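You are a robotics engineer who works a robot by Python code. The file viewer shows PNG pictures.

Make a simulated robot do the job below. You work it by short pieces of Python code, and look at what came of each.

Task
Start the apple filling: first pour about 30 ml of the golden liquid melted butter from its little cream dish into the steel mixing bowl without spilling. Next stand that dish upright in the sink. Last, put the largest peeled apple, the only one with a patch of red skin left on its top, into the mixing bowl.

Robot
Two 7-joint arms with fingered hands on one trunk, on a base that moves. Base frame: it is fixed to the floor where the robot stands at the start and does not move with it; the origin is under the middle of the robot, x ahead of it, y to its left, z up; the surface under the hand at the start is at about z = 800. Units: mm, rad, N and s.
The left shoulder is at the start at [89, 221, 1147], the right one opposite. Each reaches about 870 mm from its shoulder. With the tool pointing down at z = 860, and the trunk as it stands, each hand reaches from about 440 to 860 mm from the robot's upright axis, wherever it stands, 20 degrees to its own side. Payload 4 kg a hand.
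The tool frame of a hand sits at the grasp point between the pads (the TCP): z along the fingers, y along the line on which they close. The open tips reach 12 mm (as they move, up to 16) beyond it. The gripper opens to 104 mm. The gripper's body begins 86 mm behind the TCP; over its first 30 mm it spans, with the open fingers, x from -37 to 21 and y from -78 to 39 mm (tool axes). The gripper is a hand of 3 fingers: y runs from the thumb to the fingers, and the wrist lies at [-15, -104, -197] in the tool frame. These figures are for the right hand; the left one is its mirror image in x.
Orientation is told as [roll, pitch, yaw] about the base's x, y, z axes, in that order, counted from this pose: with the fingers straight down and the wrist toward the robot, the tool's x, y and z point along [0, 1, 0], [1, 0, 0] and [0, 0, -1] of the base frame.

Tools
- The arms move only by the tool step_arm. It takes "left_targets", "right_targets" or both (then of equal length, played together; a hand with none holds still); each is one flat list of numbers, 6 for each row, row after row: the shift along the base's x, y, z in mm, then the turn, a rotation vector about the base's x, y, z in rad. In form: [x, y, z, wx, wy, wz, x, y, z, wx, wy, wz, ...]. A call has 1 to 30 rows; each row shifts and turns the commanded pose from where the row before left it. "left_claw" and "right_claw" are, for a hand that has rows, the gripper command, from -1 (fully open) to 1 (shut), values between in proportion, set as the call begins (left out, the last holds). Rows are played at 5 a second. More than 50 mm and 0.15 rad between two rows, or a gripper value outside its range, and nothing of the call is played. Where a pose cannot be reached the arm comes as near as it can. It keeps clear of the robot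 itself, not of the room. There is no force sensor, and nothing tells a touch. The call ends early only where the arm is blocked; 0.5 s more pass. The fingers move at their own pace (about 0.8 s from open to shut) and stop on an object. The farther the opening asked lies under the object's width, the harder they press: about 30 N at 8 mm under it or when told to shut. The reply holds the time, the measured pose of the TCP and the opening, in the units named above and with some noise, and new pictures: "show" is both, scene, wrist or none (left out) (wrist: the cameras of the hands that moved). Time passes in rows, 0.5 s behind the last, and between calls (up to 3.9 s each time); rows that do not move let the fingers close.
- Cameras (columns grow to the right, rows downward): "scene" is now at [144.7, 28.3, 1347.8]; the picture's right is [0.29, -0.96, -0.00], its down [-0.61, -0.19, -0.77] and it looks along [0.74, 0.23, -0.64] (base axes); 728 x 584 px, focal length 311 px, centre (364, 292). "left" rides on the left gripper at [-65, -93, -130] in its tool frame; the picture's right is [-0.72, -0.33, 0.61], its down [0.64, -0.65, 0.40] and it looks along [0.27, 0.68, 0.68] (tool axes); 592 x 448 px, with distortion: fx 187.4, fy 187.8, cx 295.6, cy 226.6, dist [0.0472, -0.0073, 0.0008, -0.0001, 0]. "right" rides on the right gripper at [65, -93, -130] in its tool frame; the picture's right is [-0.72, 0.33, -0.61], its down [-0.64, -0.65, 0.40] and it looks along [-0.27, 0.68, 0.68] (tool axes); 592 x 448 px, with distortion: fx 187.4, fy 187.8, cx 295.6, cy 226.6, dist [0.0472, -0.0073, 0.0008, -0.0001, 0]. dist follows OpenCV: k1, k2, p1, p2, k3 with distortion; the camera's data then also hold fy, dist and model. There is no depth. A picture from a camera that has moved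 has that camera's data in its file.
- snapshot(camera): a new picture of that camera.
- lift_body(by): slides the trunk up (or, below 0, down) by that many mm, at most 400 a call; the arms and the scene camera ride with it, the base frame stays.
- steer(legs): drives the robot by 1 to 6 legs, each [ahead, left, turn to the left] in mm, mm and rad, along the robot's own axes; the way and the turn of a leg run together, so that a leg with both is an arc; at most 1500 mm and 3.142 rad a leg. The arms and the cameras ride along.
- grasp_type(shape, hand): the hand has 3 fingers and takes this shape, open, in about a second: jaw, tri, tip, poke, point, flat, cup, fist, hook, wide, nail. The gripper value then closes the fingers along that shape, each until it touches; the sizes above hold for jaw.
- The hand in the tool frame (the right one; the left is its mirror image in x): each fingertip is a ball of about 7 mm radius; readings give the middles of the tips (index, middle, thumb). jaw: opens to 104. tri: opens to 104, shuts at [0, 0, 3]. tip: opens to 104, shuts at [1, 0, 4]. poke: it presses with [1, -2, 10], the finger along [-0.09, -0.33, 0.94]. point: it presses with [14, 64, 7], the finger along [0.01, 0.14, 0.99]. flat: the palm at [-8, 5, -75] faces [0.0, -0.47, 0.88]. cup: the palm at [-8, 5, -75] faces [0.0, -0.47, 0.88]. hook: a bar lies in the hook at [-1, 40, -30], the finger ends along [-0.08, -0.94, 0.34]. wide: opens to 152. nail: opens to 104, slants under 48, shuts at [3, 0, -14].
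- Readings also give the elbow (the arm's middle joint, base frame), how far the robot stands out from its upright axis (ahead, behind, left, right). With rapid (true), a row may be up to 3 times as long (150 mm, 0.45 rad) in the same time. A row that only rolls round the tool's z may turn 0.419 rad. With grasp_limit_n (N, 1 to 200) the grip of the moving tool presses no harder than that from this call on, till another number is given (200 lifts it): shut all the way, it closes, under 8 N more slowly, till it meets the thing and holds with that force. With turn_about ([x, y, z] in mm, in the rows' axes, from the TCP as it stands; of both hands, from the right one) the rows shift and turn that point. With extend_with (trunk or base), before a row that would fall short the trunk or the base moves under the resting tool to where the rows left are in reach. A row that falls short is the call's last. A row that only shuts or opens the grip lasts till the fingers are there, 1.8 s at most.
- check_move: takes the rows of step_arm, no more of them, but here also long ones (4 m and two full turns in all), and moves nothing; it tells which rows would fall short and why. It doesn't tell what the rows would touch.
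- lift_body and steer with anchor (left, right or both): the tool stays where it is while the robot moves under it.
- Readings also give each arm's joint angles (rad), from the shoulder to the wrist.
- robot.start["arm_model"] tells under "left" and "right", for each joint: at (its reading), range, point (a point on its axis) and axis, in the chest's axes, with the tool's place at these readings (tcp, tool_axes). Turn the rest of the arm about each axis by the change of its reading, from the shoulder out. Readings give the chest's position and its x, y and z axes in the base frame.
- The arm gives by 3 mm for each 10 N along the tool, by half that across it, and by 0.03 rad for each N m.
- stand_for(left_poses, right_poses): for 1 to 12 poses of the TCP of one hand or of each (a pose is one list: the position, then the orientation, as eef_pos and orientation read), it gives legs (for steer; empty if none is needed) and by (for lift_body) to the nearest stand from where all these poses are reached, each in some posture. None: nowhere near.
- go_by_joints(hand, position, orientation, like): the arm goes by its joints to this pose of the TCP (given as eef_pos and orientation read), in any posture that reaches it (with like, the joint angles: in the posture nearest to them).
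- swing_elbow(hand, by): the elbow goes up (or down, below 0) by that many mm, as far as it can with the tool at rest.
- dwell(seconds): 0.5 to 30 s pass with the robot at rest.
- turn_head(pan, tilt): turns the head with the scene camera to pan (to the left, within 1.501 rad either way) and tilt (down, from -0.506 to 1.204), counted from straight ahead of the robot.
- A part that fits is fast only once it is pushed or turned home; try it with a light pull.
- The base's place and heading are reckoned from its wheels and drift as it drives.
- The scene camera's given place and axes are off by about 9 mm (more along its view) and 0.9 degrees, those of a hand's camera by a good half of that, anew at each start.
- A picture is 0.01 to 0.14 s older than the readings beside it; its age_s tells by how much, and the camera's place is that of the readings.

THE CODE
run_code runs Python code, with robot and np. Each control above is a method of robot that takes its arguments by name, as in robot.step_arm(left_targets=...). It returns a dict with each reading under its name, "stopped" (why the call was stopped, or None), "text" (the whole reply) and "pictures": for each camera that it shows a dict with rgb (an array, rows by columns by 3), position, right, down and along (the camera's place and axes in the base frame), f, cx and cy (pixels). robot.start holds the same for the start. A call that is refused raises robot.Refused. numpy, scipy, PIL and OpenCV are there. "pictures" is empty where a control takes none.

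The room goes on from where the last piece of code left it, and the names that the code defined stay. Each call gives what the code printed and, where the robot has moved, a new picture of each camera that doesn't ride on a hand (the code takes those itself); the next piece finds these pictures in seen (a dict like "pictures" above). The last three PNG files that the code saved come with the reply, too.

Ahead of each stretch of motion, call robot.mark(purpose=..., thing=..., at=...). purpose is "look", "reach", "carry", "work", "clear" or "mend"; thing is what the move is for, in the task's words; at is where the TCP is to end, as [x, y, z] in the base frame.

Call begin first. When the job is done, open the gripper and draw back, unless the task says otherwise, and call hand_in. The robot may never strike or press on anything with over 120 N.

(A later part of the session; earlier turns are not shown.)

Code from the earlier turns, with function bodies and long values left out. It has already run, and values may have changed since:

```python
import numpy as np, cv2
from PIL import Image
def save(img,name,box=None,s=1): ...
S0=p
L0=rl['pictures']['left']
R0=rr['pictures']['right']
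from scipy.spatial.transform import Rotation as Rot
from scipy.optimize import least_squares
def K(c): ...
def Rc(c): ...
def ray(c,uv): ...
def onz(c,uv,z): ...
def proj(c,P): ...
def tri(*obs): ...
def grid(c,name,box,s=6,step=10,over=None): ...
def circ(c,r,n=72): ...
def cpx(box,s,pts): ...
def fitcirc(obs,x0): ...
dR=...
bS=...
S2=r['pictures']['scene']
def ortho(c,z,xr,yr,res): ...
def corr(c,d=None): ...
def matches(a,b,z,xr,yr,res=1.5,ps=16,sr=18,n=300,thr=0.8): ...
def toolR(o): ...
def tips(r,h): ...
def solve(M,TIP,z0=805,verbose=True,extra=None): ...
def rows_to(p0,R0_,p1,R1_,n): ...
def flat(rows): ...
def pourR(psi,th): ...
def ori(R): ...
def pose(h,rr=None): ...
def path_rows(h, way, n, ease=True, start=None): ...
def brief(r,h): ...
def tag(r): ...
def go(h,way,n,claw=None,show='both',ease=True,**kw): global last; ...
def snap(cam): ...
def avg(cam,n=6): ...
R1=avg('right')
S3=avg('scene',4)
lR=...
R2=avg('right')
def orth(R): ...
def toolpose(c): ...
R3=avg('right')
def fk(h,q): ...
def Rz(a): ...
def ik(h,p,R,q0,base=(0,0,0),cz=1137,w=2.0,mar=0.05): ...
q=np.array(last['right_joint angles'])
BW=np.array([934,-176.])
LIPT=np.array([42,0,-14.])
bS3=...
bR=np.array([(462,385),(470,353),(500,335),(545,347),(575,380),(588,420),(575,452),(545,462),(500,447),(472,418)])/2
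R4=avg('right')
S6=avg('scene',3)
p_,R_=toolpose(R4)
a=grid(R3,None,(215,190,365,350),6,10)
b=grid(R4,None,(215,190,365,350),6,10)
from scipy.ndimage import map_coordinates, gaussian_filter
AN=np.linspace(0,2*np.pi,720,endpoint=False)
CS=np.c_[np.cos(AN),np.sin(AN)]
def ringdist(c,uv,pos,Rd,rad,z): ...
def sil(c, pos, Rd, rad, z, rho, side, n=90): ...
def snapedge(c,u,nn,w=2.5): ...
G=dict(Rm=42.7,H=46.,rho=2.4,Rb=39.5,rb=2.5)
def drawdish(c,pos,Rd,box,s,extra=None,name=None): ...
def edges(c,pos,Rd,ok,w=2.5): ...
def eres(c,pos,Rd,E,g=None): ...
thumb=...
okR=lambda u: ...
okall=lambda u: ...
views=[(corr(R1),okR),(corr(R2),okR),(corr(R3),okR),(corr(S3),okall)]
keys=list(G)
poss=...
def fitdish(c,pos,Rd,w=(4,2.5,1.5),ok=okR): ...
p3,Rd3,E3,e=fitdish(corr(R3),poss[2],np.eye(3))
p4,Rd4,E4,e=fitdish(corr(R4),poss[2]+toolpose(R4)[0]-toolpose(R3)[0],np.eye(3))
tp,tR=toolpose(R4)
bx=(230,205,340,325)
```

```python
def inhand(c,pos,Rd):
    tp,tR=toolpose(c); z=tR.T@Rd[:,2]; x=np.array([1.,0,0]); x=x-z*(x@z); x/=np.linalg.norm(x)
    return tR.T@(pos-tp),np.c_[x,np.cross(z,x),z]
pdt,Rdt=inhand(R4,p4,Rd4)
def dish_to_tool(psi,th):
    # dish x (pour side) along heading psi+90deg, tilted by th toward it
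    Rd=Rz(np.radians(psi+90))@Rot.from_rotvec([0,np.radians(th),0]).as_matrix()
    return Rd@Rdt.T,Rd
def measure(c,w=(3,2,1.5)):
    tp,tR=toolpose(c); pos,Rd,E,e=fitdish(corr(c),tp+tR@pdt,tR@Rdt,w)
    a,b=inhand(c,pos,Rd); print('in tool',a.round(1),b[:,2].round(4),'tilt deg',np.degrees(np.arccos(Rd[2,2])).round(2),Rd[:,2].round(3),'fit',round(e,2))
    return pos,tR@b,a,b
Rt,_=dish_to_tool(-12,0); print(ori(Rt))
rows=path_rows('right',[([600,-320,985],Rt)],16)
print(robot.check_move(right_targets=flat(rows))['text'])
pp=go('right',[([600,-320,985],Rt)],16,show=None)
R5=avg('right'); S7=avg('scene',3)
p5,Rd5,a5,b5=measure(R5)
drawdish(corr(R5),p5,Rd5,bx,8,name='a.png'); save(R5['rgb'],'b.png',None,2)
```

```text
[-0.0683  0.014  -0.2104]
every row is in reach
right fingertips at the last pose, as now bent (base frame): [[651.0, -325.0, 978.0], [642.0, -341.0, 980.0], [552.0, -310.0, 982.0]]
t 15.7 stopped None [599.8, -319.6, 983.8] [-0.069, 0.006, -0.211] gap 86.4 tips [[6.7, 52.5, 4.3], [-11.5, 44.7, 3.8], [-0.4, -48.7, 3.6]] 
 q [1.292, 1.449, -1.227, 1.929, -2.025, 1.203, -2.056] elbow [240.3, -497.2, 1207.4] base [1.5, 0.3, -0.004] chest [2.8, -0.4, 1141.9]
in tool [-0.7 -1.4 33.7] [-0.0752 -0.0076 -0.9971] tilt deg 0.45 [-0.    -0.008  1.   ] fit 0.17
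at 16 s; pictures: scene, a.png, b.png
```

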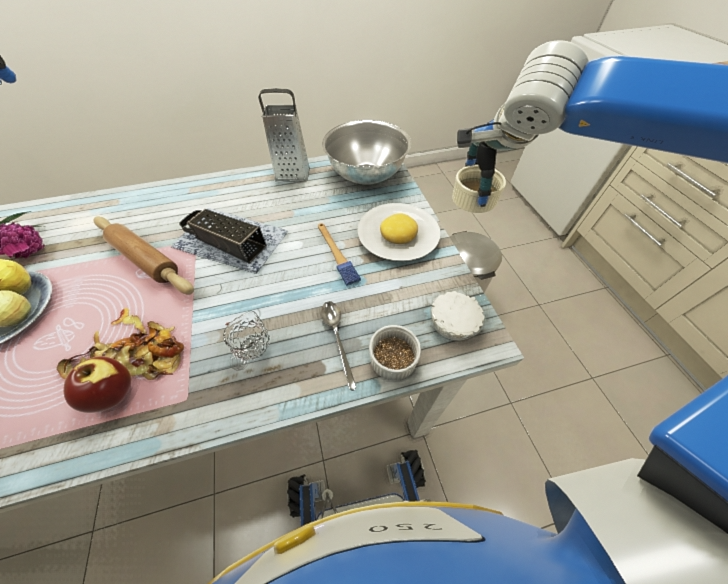

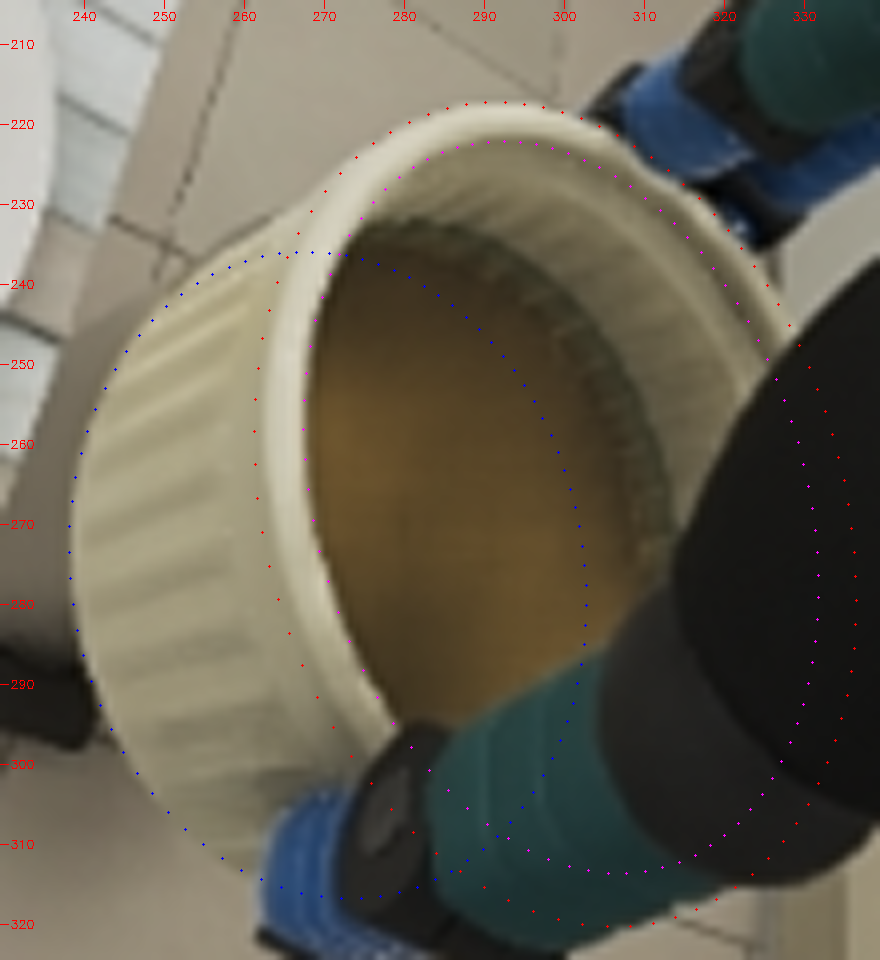

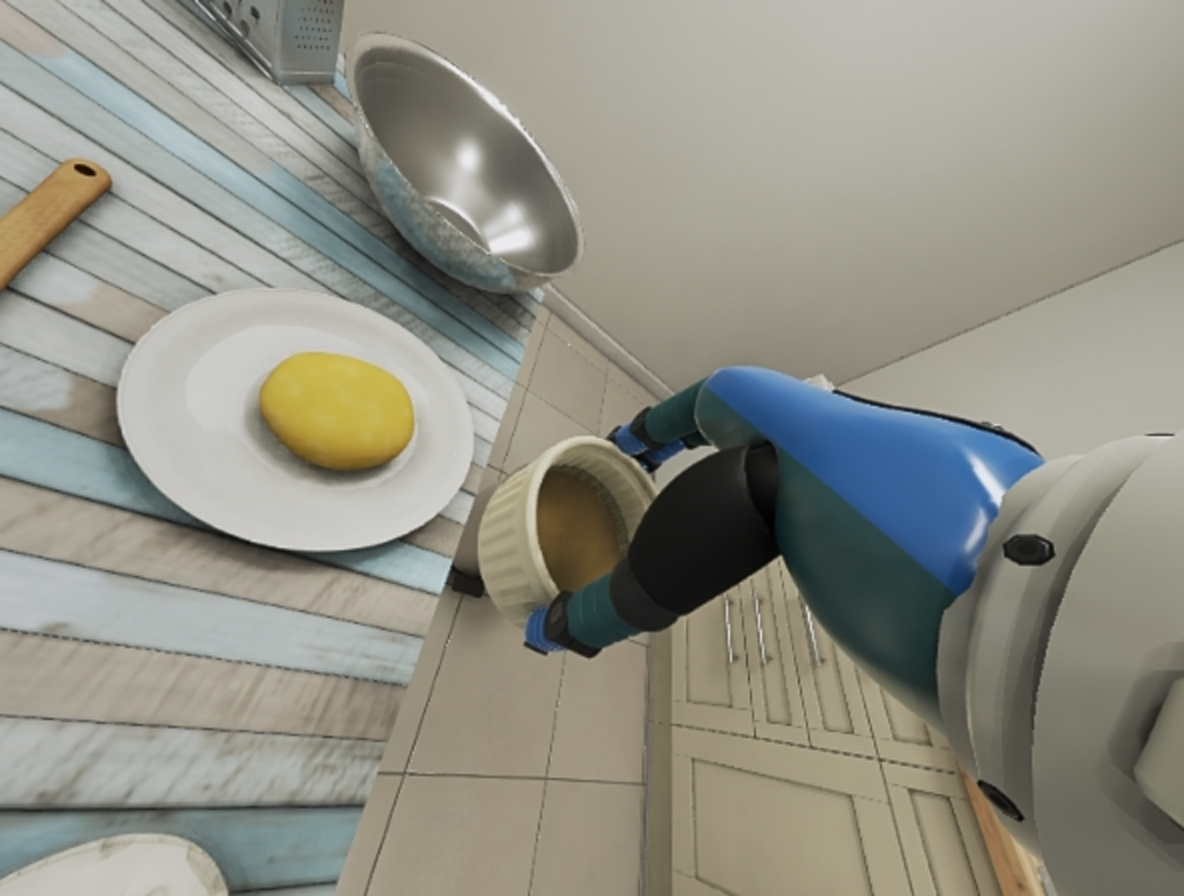

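```python
pdt,Rdt=a5,b5
b5px=np.array([(345,55),(355,37),(385,31),(430,48),(480,85),(530,135),(568,195),(585,240),(578,265),(550,277),(352,100)])/2-.25
print('bowl',fitcirc([(corr(S2),bS3),(corr(R0),bR),(corr(R5),b5px)],[940,-176,905,118]))
RI=lambda z,r21=38.3,sl=0.05: r21+sl*(z-21.5)
def liqcurve(pos,Rd,h,r21=38.3,n=90):
    # horizontal plane through the axis point at height h
    a=np.linspace(0,2*np.pi,n,endpoint=False); up=Rd[2]; z=np.full(n,float(h))
    for _ in range(6):
        r_=RI(z,r21); z=h-(up[0]*r_*np.cos(a)+up[1]*r_*np.sin(a))/up[2]
    return pos+np.c_[r_*np.cos(a),r_*np.sin(a),z]@Rd.T,z
def liqedge(c,pos,Rd,h,w=2.5,r21=38.3,sel=None):
    P,z=liqcurve(pos,Rd,h,r21); u=proj(c,P); u2=proj(c,liqcurve(pos,Rd,h+1,r21)[0])
    t=np.roll(u,-1,0)-np.roll(u,1,0); nn=np.c_[t[:,1],-t[:,0]]; nn/=np.linalg.norm(nn,axis=1)[:,None]
    a=np.linspace(0,2*np.pi,90,endpoint=False); cl=Rd.T@(c['position']-pos); ca=np.cos(a-np.arctan2(cl[1],cl[0]))
    m=(ca<-0.55)&okR(u)&(z>6)
    e,s_=snapedge(c,u[m],nn[m],w)
    dh=((e-u[m])*nn[m]).sum(1)/((u2-u)[m]*nn[m]).sum(1)
    return h+np.median(dh[s_>3]),dh.round(1),e
ims=[]
for nm,c,pos,Rd in (('R1',R1,poss[0],np.eye(3)),('R3',R3,poss[2],np.eye(3)),('R4',R4,p4,Rd4),('R5',R5,p5,Rd5)):
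    h,dh,e=liqedge(corr(c),pos,Rd,22); print(nm,round(h,2),dh)
    if nm in('R1','R5'): ims.append(drawdish(corr(c),pos,Rd,(225,210,335,325),8,[(e,(0,255,0)),(proj(corr(c),liqcurve(pos,Rd,h)[0]),(0,255,255))]))
Image.fromarray(np.hstack(ims)).save('a.png')
# top view: ratio of liquid radius to rim radius
cR0=corr(R0)
for pts,z in ((dR,845.3),(lR,822.5)):
    P=onz(cR0,pts,z); s=least_squares(lambda x:np.hypot(P[:,0]-x[0],P[:,1]-x[1])-x[2],[486,-96,44]); print(z,s.x.round(1))
gx=np.arange(-42,42.01,.5); GX,GY=np.meshgrid(gx,gx); GR=np.hypot(GX,GY)
def vol(h,th,zf=5.,r21=38.3,fil=4.):
    top=h+GX*np.tan(np.radians(th))
    zlo=np.maximum(zf,21.5+(GR-r21)/0.05)
    r0=RI(zf+fil,r21)-fil; d=np.clip(GR-r0,0,fil); zlo=np.maximum(zlo,zf+fil-np.sqrt(fil*fil-d*d))
    return np.clip(top-zlo,0,None)[GR<41].sum()*.25/1000
def cap(th,**k):
    t=np.radians(th); zl=G['H']-G['rho']+G['rho']*np.cos(t); rl=G['Rm']-G['rho']*np.sin(t)
    return vol(zl-rl*np.tan(t),th,**k)
for zf in (3,5,8):
    print(zf,'V0',round(vol(22.5,0,zf),1),[(th,round(cap(th,zf=zf),1)) for th in range(28,48,2)])
```

```text
bowl (array([ 947.4, -178.2,  899.9,  121.2]), np.float64(6.84))
R1 22.0 [-1.1 -0.5 -0.  -0.  -0.  -0.  -0.  -0.  -0.  -0.  -0.   0.5 -0.  -0.   0.5 -0.   0.6 -0.  -0.   0.6  0.6 -0.6 -1.1 -1.1]
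R3 22.74 [ 0.7  0.4  0.7  0.7  0.7  1.1  0.7  0.8  1.1  0.8  0.8  0.8 -0.8 -1.3 -1.3]
R4 22.77 [ 1.8  1.8  1.4 -4.   1.1 -4.1 -4.1  0.8  0.8  0.4 -0.   0.8  0.4 -1.7 -1.8]
R5 22.75 [0.4 0.7 0.4 0.7 0.7 0.7 1.1 0.7 0.7 1.1 1.2 1.2 1.2 1.2 1.3]
845.3 [486.7 -96.3  45.4]
822.5 [486.9 -96.2  38.2]
3 V0 87.1 [(28, np.float64(101.2)), (30, np.float64(92.7)), (32, np.float64(84.4)), (34, np.float64(76.6)), (36, np.float64(69.4)), (38, np.float64(62.8)), (40, np.float64(56.7)), (42, np.float64(51.2)), (44, np.float64(46.2)), (46, np.float64(41.5))]
5 V0 78.3 [(28, np.float64(92.4)), (30, np.float64(84.1)), (32, np.float64(76.3)), (34, np.float64(69.0)), (36, np.float64(62.4)), (38, np.float64(56.3)), (40, np.float64(50.8)), (42, np.float64(45.8)), (44, np.float64(41.3)), (46, np.float64(37.1))]
8 V0 65.0 [(28, np.float64(79.4)), (30, np.float64(71.7)), (32, np.float64(64.7)), (34, np.float64(58.3)), (36, np.float64(52.5)), (38, np.float64(47.3)), (40, np.float64(42.6)), (42, np.float64(38.3)), (44, np.float64(34.4)), (46, np.float64(30.9))]
at 16 s; pictures: a.png
```

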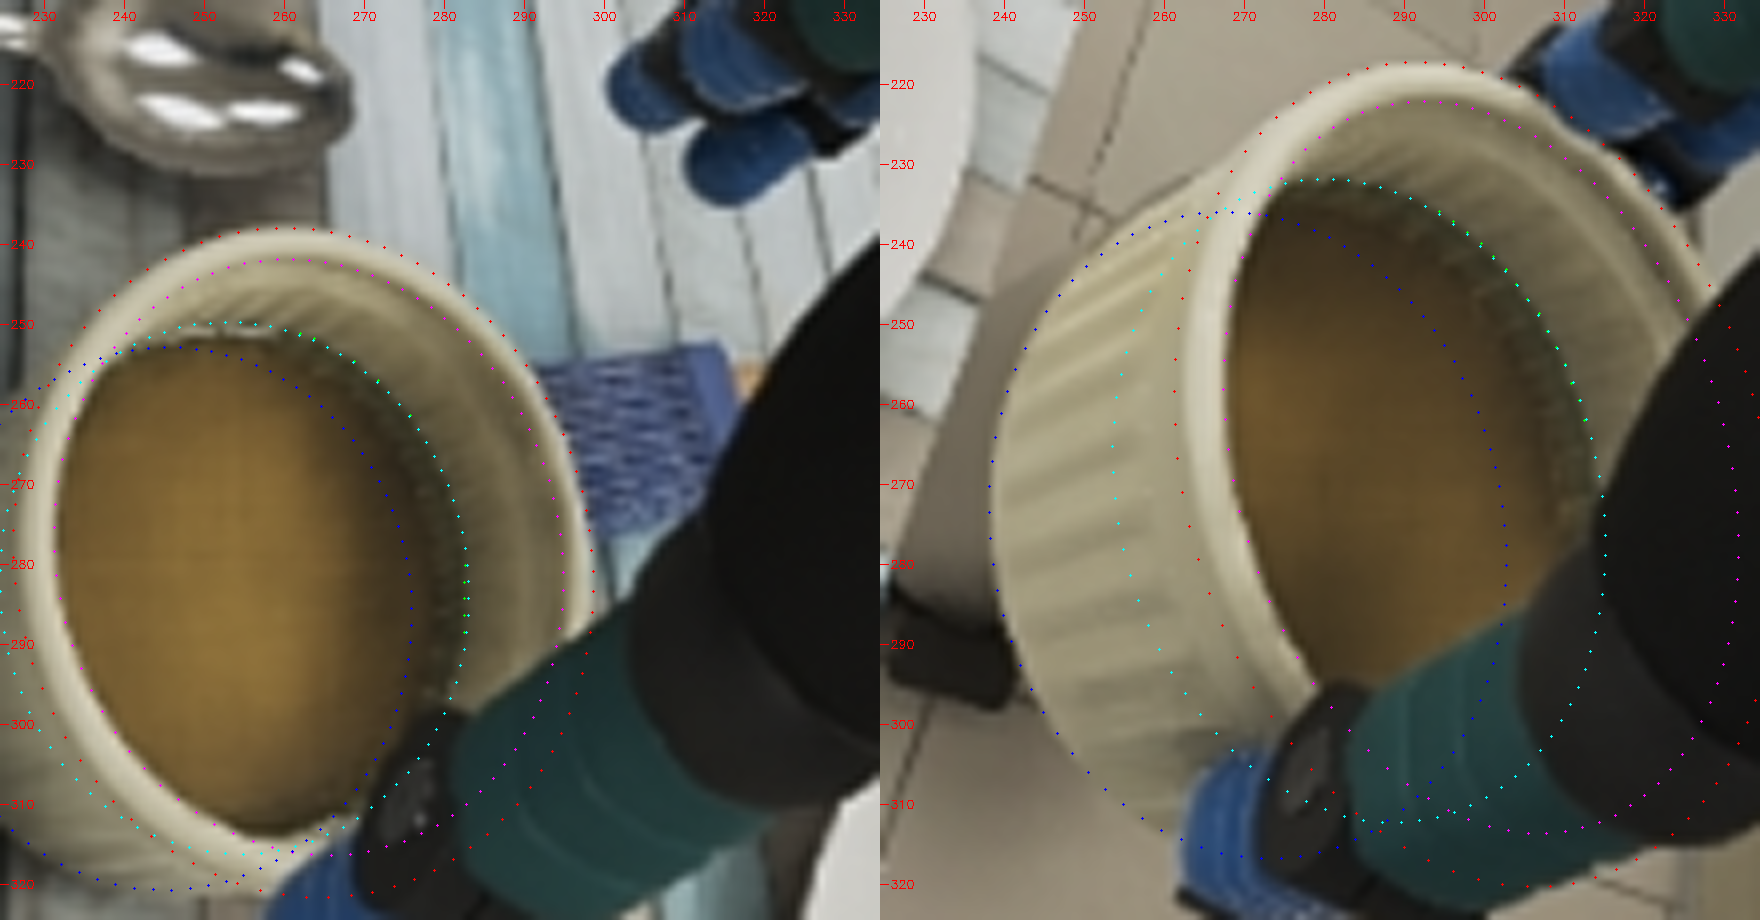

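```python
H0=22.75
last=robot.steer(legs=[[95,8,0.3]]); brief(last,'right'); print(last['text'][-300:])
R6=avg('right'); S8=avg('scene',3)
p6,Rd6,a6,b6=measure(R6)
BW=np.array([947,-178.])
ov=[(circ((947,-178,900),121),(255,0,0)),(circ((947,-178,803),45),(0,0,255))]
grid(corr(R6),'a.png',(0,0,592,448),2,50,ov); grid(corr(S8),'b.png',(0,0,728,584),2,50,ov);
```

```text
t 17.8 stopped None [758.4, -104.8, 983.7] [-0.067, 0.01, 0.093] gap 87.9 tips [[6.7, 52.5, 4.3], [-11.1, 44.4, 5.0], [0.0, -48.4, 3.8]] 
 q [1.292, 1.45, -1.227, 1.929, -2.023, 1.203, -2.056] elbow [471.5, -382.6, 1207.3] base [91.7, 23.1, 0.299] chest [94.1, 23.0, 1143.6]
82.6, 1207.3]
trunk travel left (down, up): [-558.0, 382.0]
robot x, y, heading: [91.7, 23.1, 0.299]
stands out: [669.0, 340.0, 553.0, 573.0]
chest position: [94.1, 23.0, 1143.6]
chest axes: [[0.9543, 0.2989, -0.0024], [-0.2989, 0.9543, 0.0004], [0.0025, 0.0004, 1.0]]
head pan, tilt: [-0.202, 0.918]
in tool [-0.3 -0.8 34.5] [-0.0874 -0.0155 -0.9961] tilt deg 1.13 [-0.003 -0.019  1.   ] fit 0.23
at 18 s; pictures: scene, a.png, b.png
```

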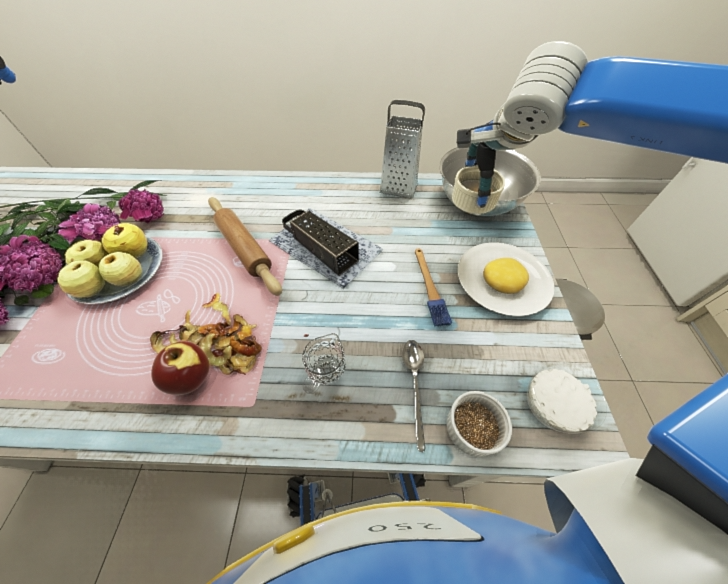

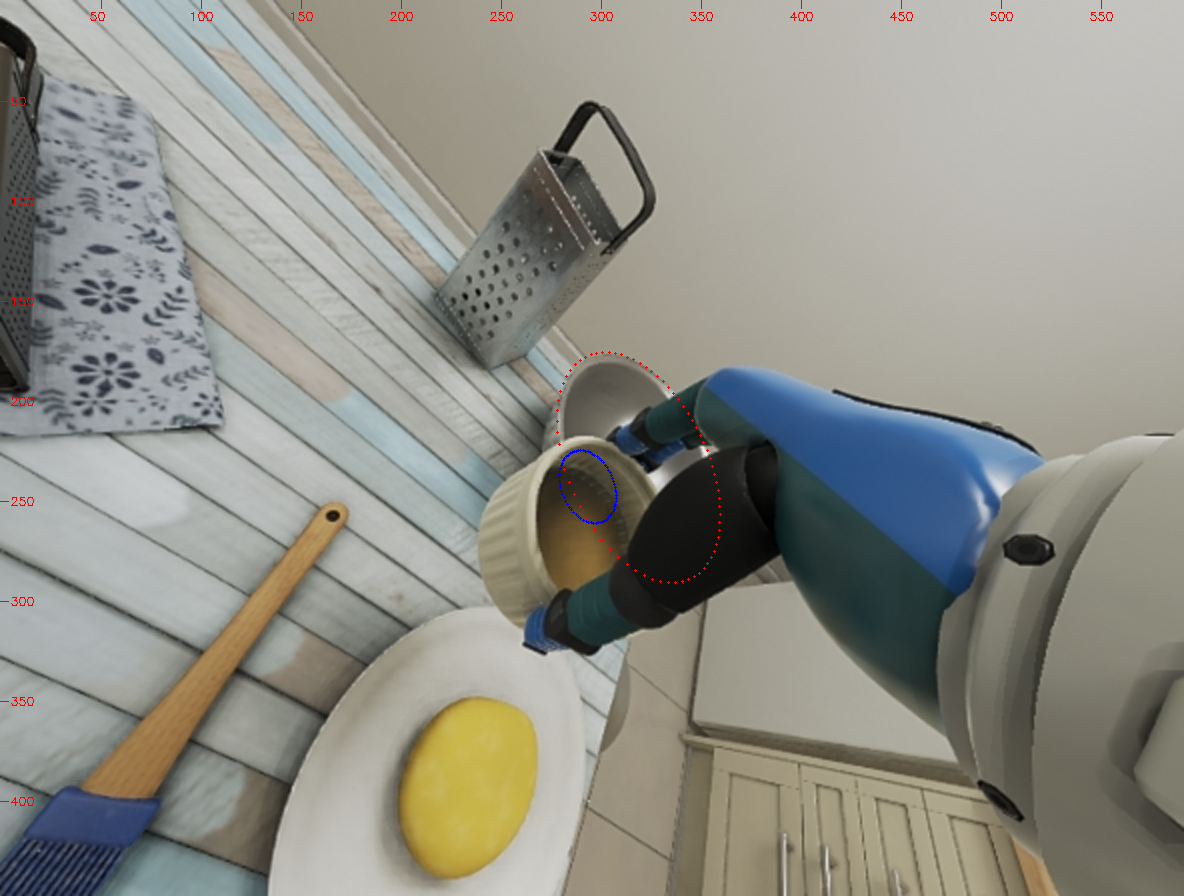

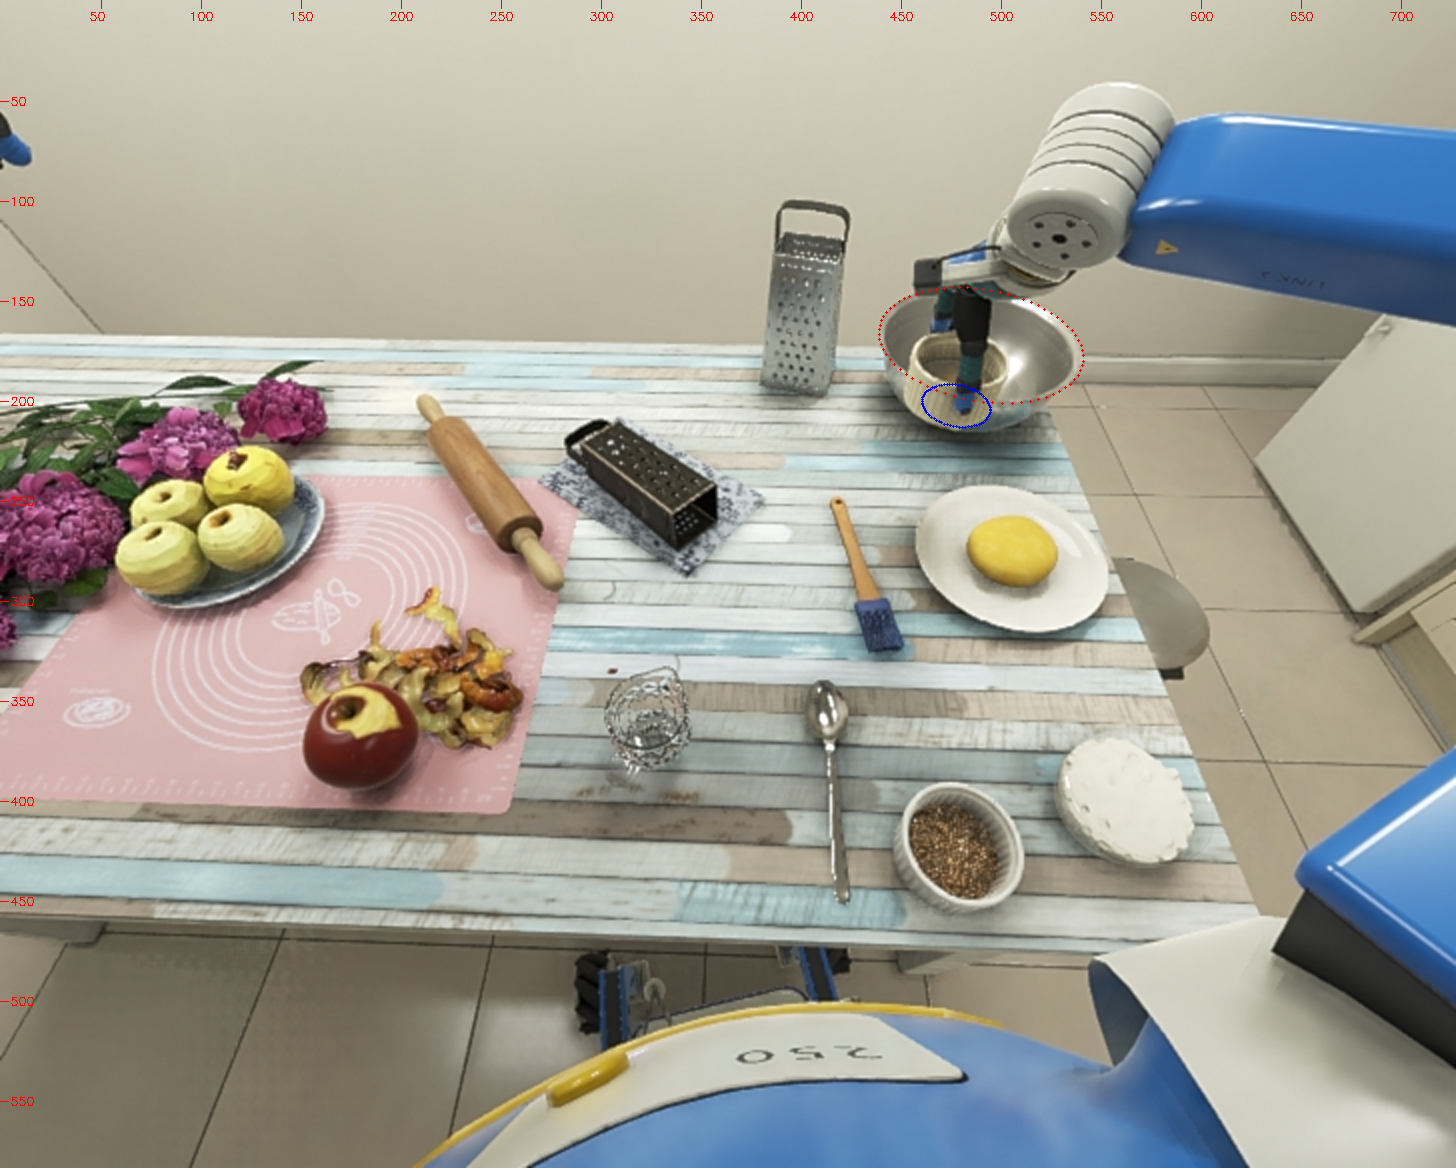

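```python
pdt=(a5+a6)/2; Rdt=orth(b5+b6)
print('grater',onz(corr(S8),[(381,192),(412,197),(417,188)],800).round(0),tri((corr(S8),(424,105)),(corr(R6),(325,98))))
LIPD=np.array([43.,0,47.])
def lippose(lip,th,psi=0):
    Rt,Rd=dish_to_tool(psi,th); return np.array(lip,float)-Rt@(pdt+Rdt@LIPD),Rt
way=[lippose([880,-140,990],0,2),lippose([930,-165,968],8),lippose([935,-170,928],26)]
rows=path_rows('right',way,18)
print(np.round([w[0] for w in way]))
chk=rows+path_rows('right',[lippose([935,-172,918],46)],4,start=way[-1])
t=robot.check_move(right_targets=flat(chk))['text']; print(t)
assert t.startswith('every row')
robot.mark(purpose='carry',thing='melted butter to the steel mixing bowl',at=[float(v) for v in way[-1][0].round()])
pp=go('right',way,18,show=None)
R7=avg('right'); S9=avg('scene',3)
p7,Rd7,a7,b7=measure(R7)
drawdish(corr(R7),p7,Rd7,bx,8,name='a.png'); grid(corr(R7),'b.png',(0,0,592,448),2,50,ov); grid(corr(S9),'c.png',(370,60,570,230),6,20,ov);
```

```text
grater [[969.  85. 800.]
 [955.  -2. 800.]
 [997. -15. 800.]] (array([ 982.1,   -0.8, 1024.5]), [array([-0.3,  0.4]), array([ 0.7, -0.1])])
[[ 883. -180.  977.]
 [ 931. -206.  961.]
 [ 936. -211.  934.]]
every row is in reach
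right fingertips at the last pose, as now bent (base frame): [[988.0, -209.0, 930.0], [981.0, -219.0, 943.0], [887.0, -212.0, 936.0]]
t 22.5 stopped None [936.1, -210.8, 934.0] [-0.539, 0.007, -0.006] gap 88.9 tips [[5.5, 52.9, 4.5], [-11.3, 47.2, 5.4], [0.8, -47.0, 4.1]] 
 q [1.361, 1.009, -1.421, 1.011, -2.232, 1.173, -2.52] elbow [550.0, -269.1, 1159.7] base [91.7, 23.1, 0.299] chest [94.5, 22.9, 1136.7]
in tool [ 0.7  0.8 34.6] [-0.1158 -0.0145 -0.9932] tilt deg 24.04 [-0.006  0.407  0.913] fit 0.16
at 23 s; pictures: scene, a.png, b.png, c.png
```

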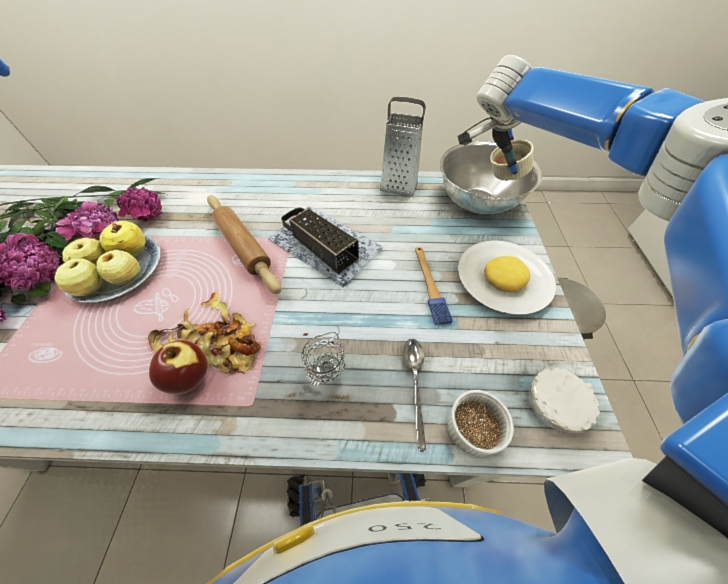

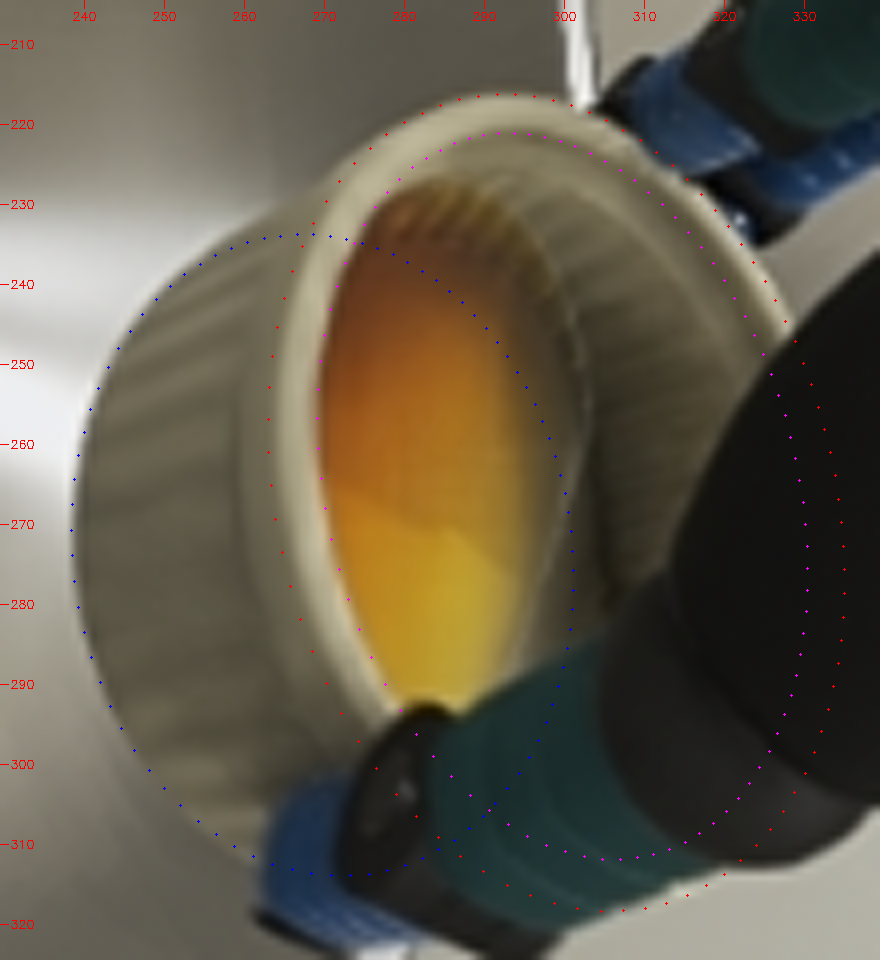

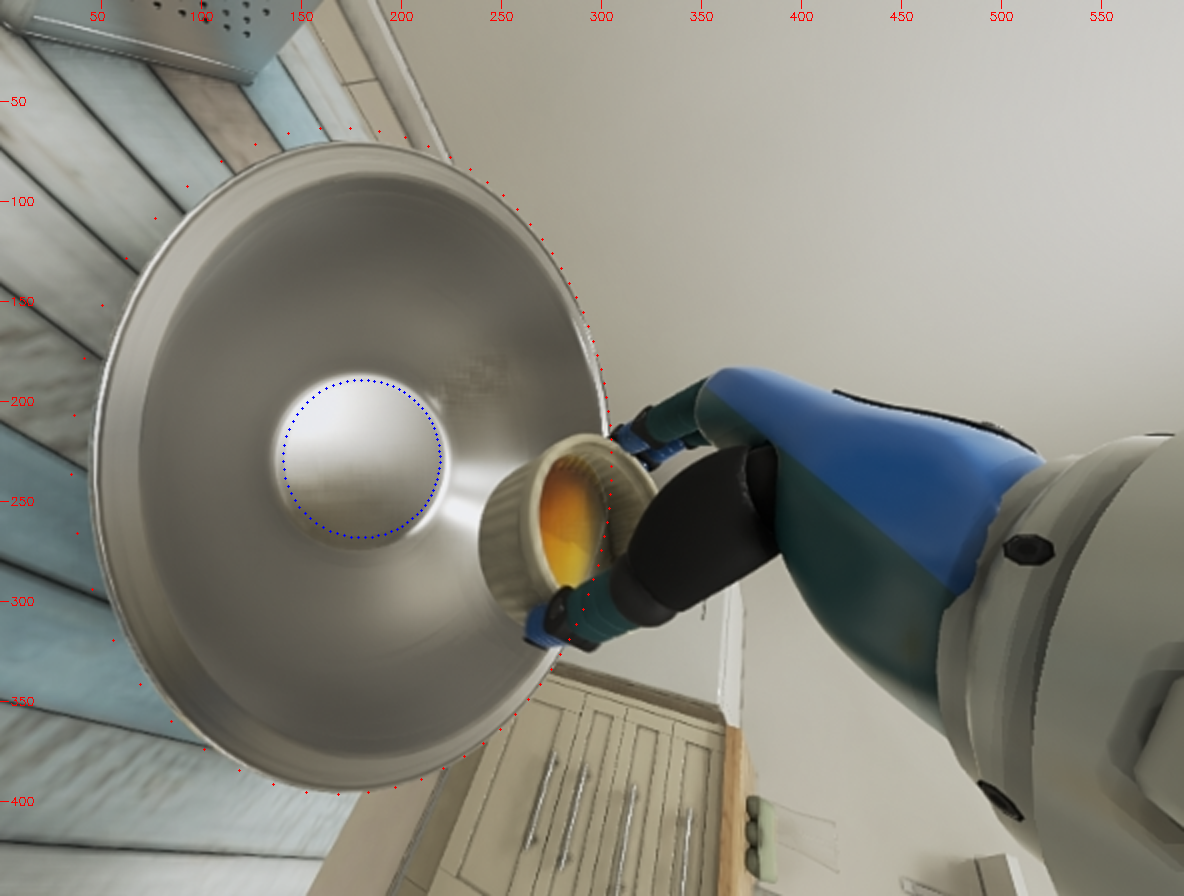

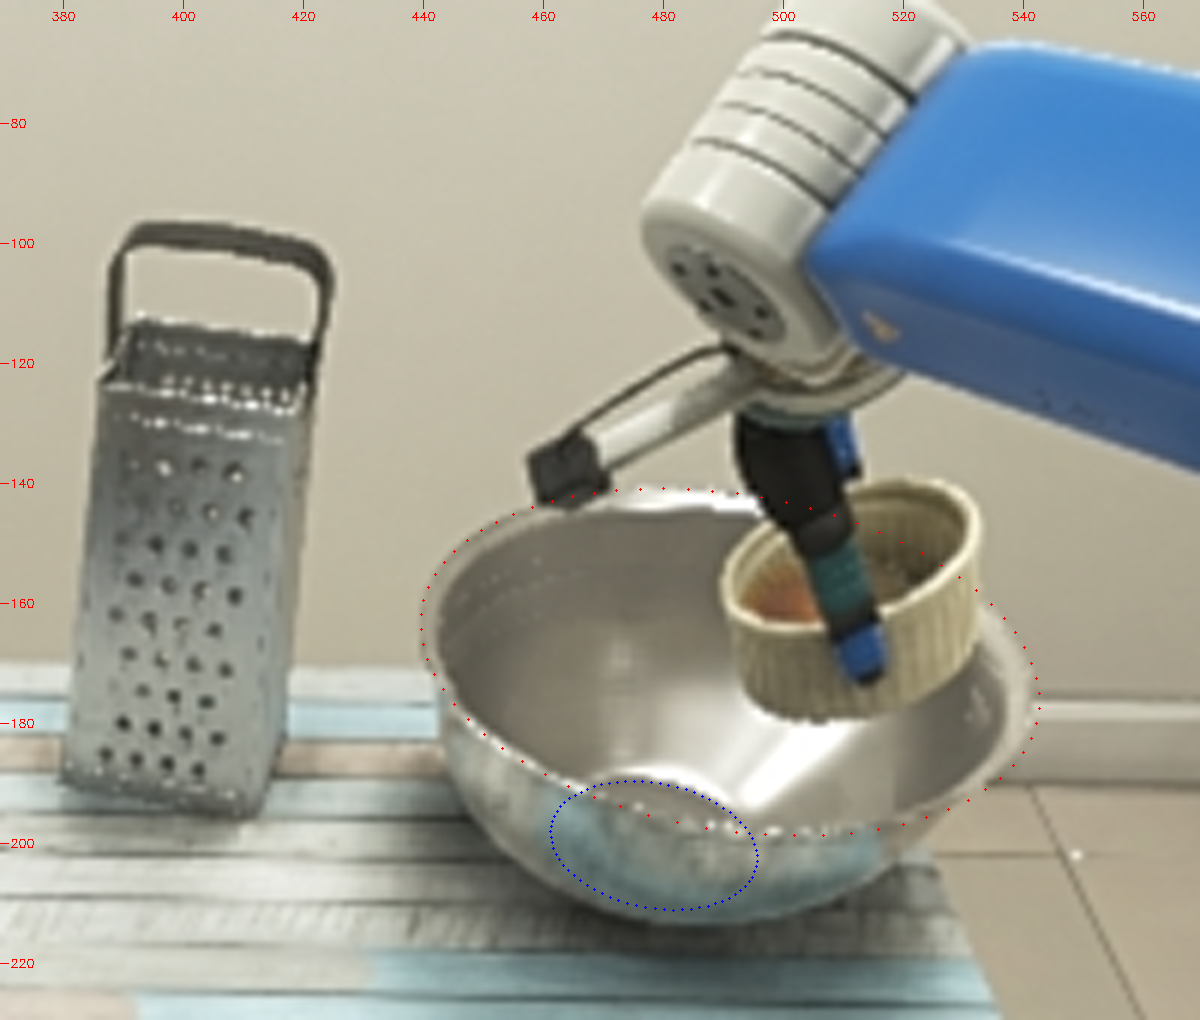

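```python
from scipy.optimize import brentq
def shore(pos,Rd,h,zf,r21=38.3):
    P,z=liqcurve(pos,Rd,h,r21,120); P=P[z>zf]
    up=Rd[2]; g=up[:2]/np.linalg.norm(up[:2]); d=(h-zf)*up[2]/np.linalg.norm(up[:2]); R_=RI(zf,r21)
    if abs(d)<R_:
        t=np.linspace(-1,1,30)*np.sqrt(R_**2-d*d); L=np.c_[d*g+t[:,None]*np.array([-g[1],g[0]]),np.full(30,zf)]
        P=np.r_[P,pos+L@Rd.T]
    return P
def showliq(c,pos,Rd,cases,name='a.png',box=(255,210,335,305),s=10):
    cc=corr(c); th=np.degrees(np.arccos(Rd[2,2])); ims=[]
    raw=dict(cc); g=cc['rgb'].astype(float); raw['rgb']=np.clip((g/255)**0.7*290,0,255).astype('u1')
    ims.append(grid(raw,None,box,s,10)); ov=[]
    for (V,zf,col) in cases:
        h=brentq(lambda h:vol(h,th,zf)-V,-20,45); ov.append((shore(pos,Rd,h,zf),col)); ov.append((pos+circ((0,0,zf),RI(zf),60)@Rd.T,col)); print(V,zf,'h',round(h,1))
    ims.append(grid(raw,None,box,s,10,ov))
    Image.fromarray(np.hstack(ims)).save(name)
showliq(R7,p7,Rd7,[(vol(H0,0,zf),zf,col) for zf,col in ((4,(255,0,0)),(7,(0,255,0)),(10,(0,255,255)))])
b7px=np.array([(90,470),(103,370),(140,272),(190,208),(260,160),(340,141),(420,152),(490,192),(550,260),(590,340),(608,410),(545,668),(490,730),(420,775),(340,793),(260,778),(190,735),(130,650),(100,560)])/2-.25
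print('bowl',fitcirc([(corr(R7),b7px),(corr(R5),b5px),(corr(R0),bR)],[947,-178,900,120]))
```

```text
83.90025512589209 4 h 22.6
70.63651915688035 7 h 22.5
57.27558432921456 10 h 22.4
bowl (array([ 947.9, -178.9,  898.1,  121. ]), np.float64(7.1))
at 23 s; pictures: a.png
```

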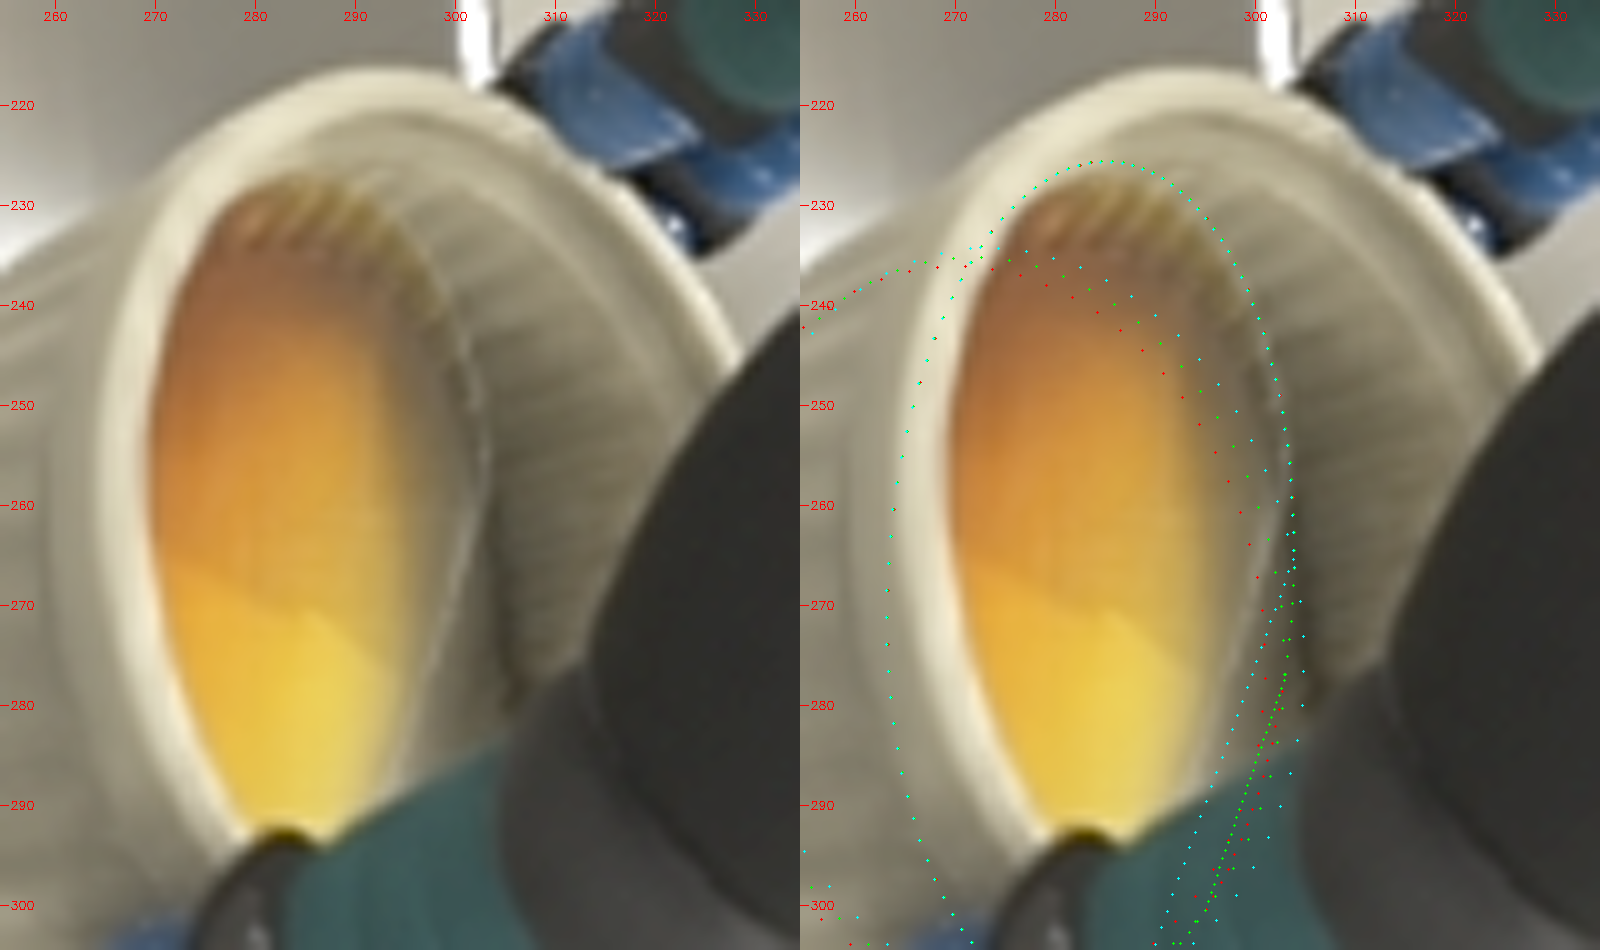

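```python
R7b=avg('right',12); c7=corr(R7b)
def onplane(c,uv,pos,Rd,z):
    o=Rd.T@(c['position']-pos); v=ray(c,uv)@Rd; t=(z-o[2])/v[:,2]; return o+v*t[:,None]
def onwall(c,uv,pos,Rd,r21=38.3):
    o=Rd.T@(c['position']-pos); out=[]
    for v in ray(c,uv)@Rd:
        t0=-(o[:2]@v[:2])/(v[:2]@v[:2]); f=lambda t:np.hypot(*(o+v*t)[:2])-RI((o+v*t)[2],r21)
        out.append(o+v*brentq(f,t0,t0+150))
    return np.array(out)
hof=lambda P,Rd:(P@Rd[2])/Rd[2,2]
bq=(255,210)
wall=cpx(bq,10,[(340,181),(385,207),(425,262),(458,330),(478,400),(485,450)])
flo=cpx(bq,10,[(474,520),(455,590),(436,650),(415,715),(397,775)])
crease=cpx(bq,10,[(492,540),(497,600),(503,660),(510,705)])
for r21 in (37.5,38.3):
    P=onwall(c7,wall,p7,Rd7,r21); print(r21,'wall h',hof(P,Rd7).round(1),'z',P[:,2].round(1),'crease z',onwall(c7,crease,p7,Rd7,r21)[:,2].round(1))
for zf in (9,10,11,12,13): print(zf,hof(onplane(c7,flo,p7,Rd7,zf),Rd7).round(1))
for zf in (10,11,12):
    V0=vol(H0-.4,0,zf,fil=1.5); print(zf,'V0',round(V0,1),'start',round(brentq(lambda t:cap(t,zf=zf,fil=1.5)-V0,10,70),1),'end',round(brentq(lambda t:cap(t,zf=zf,fil=1.5)-V0+30,10,80),1))
g=cv2.cvtColor(R7b['rgb'],cv2.COLOR_RGB2GRAY).astype(float); raw=dict(c7); raw['rgb']=np.repeat(np.clip((g-30)*2.2,0,255).astype('u1')[...,None],3,2)
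grid(raw,'a.png',(265,215,330,295),13,10);
```

```text
37.5 wall h [21.4 22.  21.9 22.3 22.6 22.5] z [32.3 29.5 24.8 20.7 17.1 14.6] crease z [11.1 10.2 10.6 12. ]
38.3 wall h [20.2 21.2 21.2 21.8 22.1 22. ] z [30.7 28.4 24.  20.  16.4 13.9] crease z [10.5  9.5  9.9 11.3]
9 [19.7 20.1 20.3 20.5 20.7]
10 [20.3 20.8 21.  21.1 21.4]
11 [21.  21.4 21.6 21.8 22. ]
12 [21.7 22.1 22.3 22.5 22.7]
13 [22.3 22.8 23.  23.1 23.4]
10 V0 56.0 start 32.6 end 46.9
11 V0 51.6 start 33.0 end 49.0
12 V0 47.1 start 33.4 end 51.8
at 23 s; pictures: a.png
```

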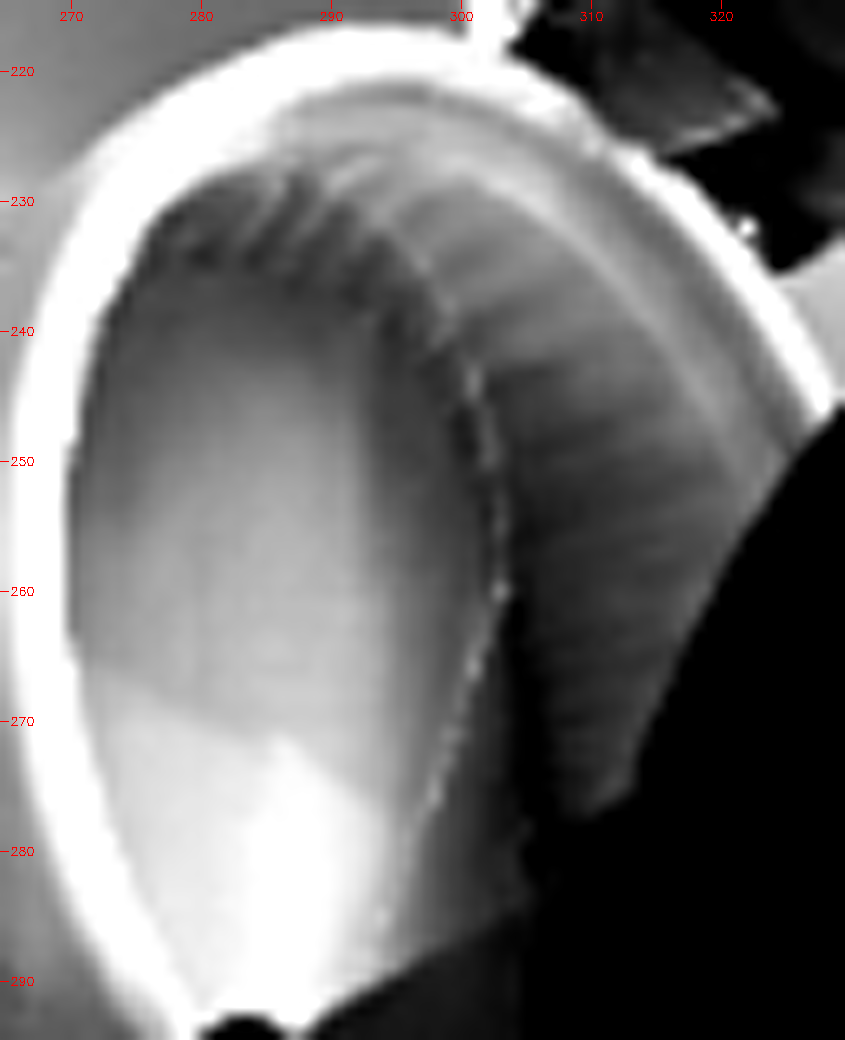

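```python
pdt,Rdt=a7,b7
w1=lippose([938,-172,918],44)
rows=path_rows('right',[w1],12)
chk=rows+path_rows('right',[lippose([938,-172,915],56)],3,start=w1)
t=robot.check_move(right_targets=flat(chk))['text']; print(t)
assert t.startswith('every row')
robot.mark(purpose='work',thing='pour melted butter into the steel mixing bowl',at=[float(v) for v in w1[0].round()])
last=robot.step_arm(right_targets=flat(rows+[[0]*6]*2),show='wrist'); brief(last,'right'); Rp=tag(last)['right']
p8,Rd8,a8,b8=measure(Rp)
grid(corr(Rp),'b.png',(0,0,592,448),2,50)
showliq(Rp,p8,Rd8,[(20,11,(255,0,0)),(30,11,(0,255,0)),(40,11,(0,255,255))])
```

```text
every row is in reach
right fingertips at the last pose, as now bent (base frame): [[991.0, -207.0, 933.0], [985.0, -215.0, 948.0], [891.0, -207.0, 940.0]]
t 26.1 stopped None [938.5, -208.3, 937.3] [-0.881, 0.01, -0.009] gap 89.0 tips [[5.5, 52.9, 4.5], [-11.3, 47.2, 5.4], [0.0, -47.1, 3.9]] 
 q [1.408, 0.852, -1.571, 0.906, -2.409, 1.309, -2.548] elbow [558.8, -215.2, 1151.7] base [91.7, 23.1, 0.299] chest [94.5, 23.1, 1136.7]
in tool [ 0.8  2.2 35.8] [-0.1449 -0.0595 -0.9877] tilt deg 42.21 [-0.044  0.67   0.741] fit 0.23
20 11 h 4.2
30 11 h 9.2
40 11 h 13.4
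at 26 s; pictures: scene, b.png, a.png
```

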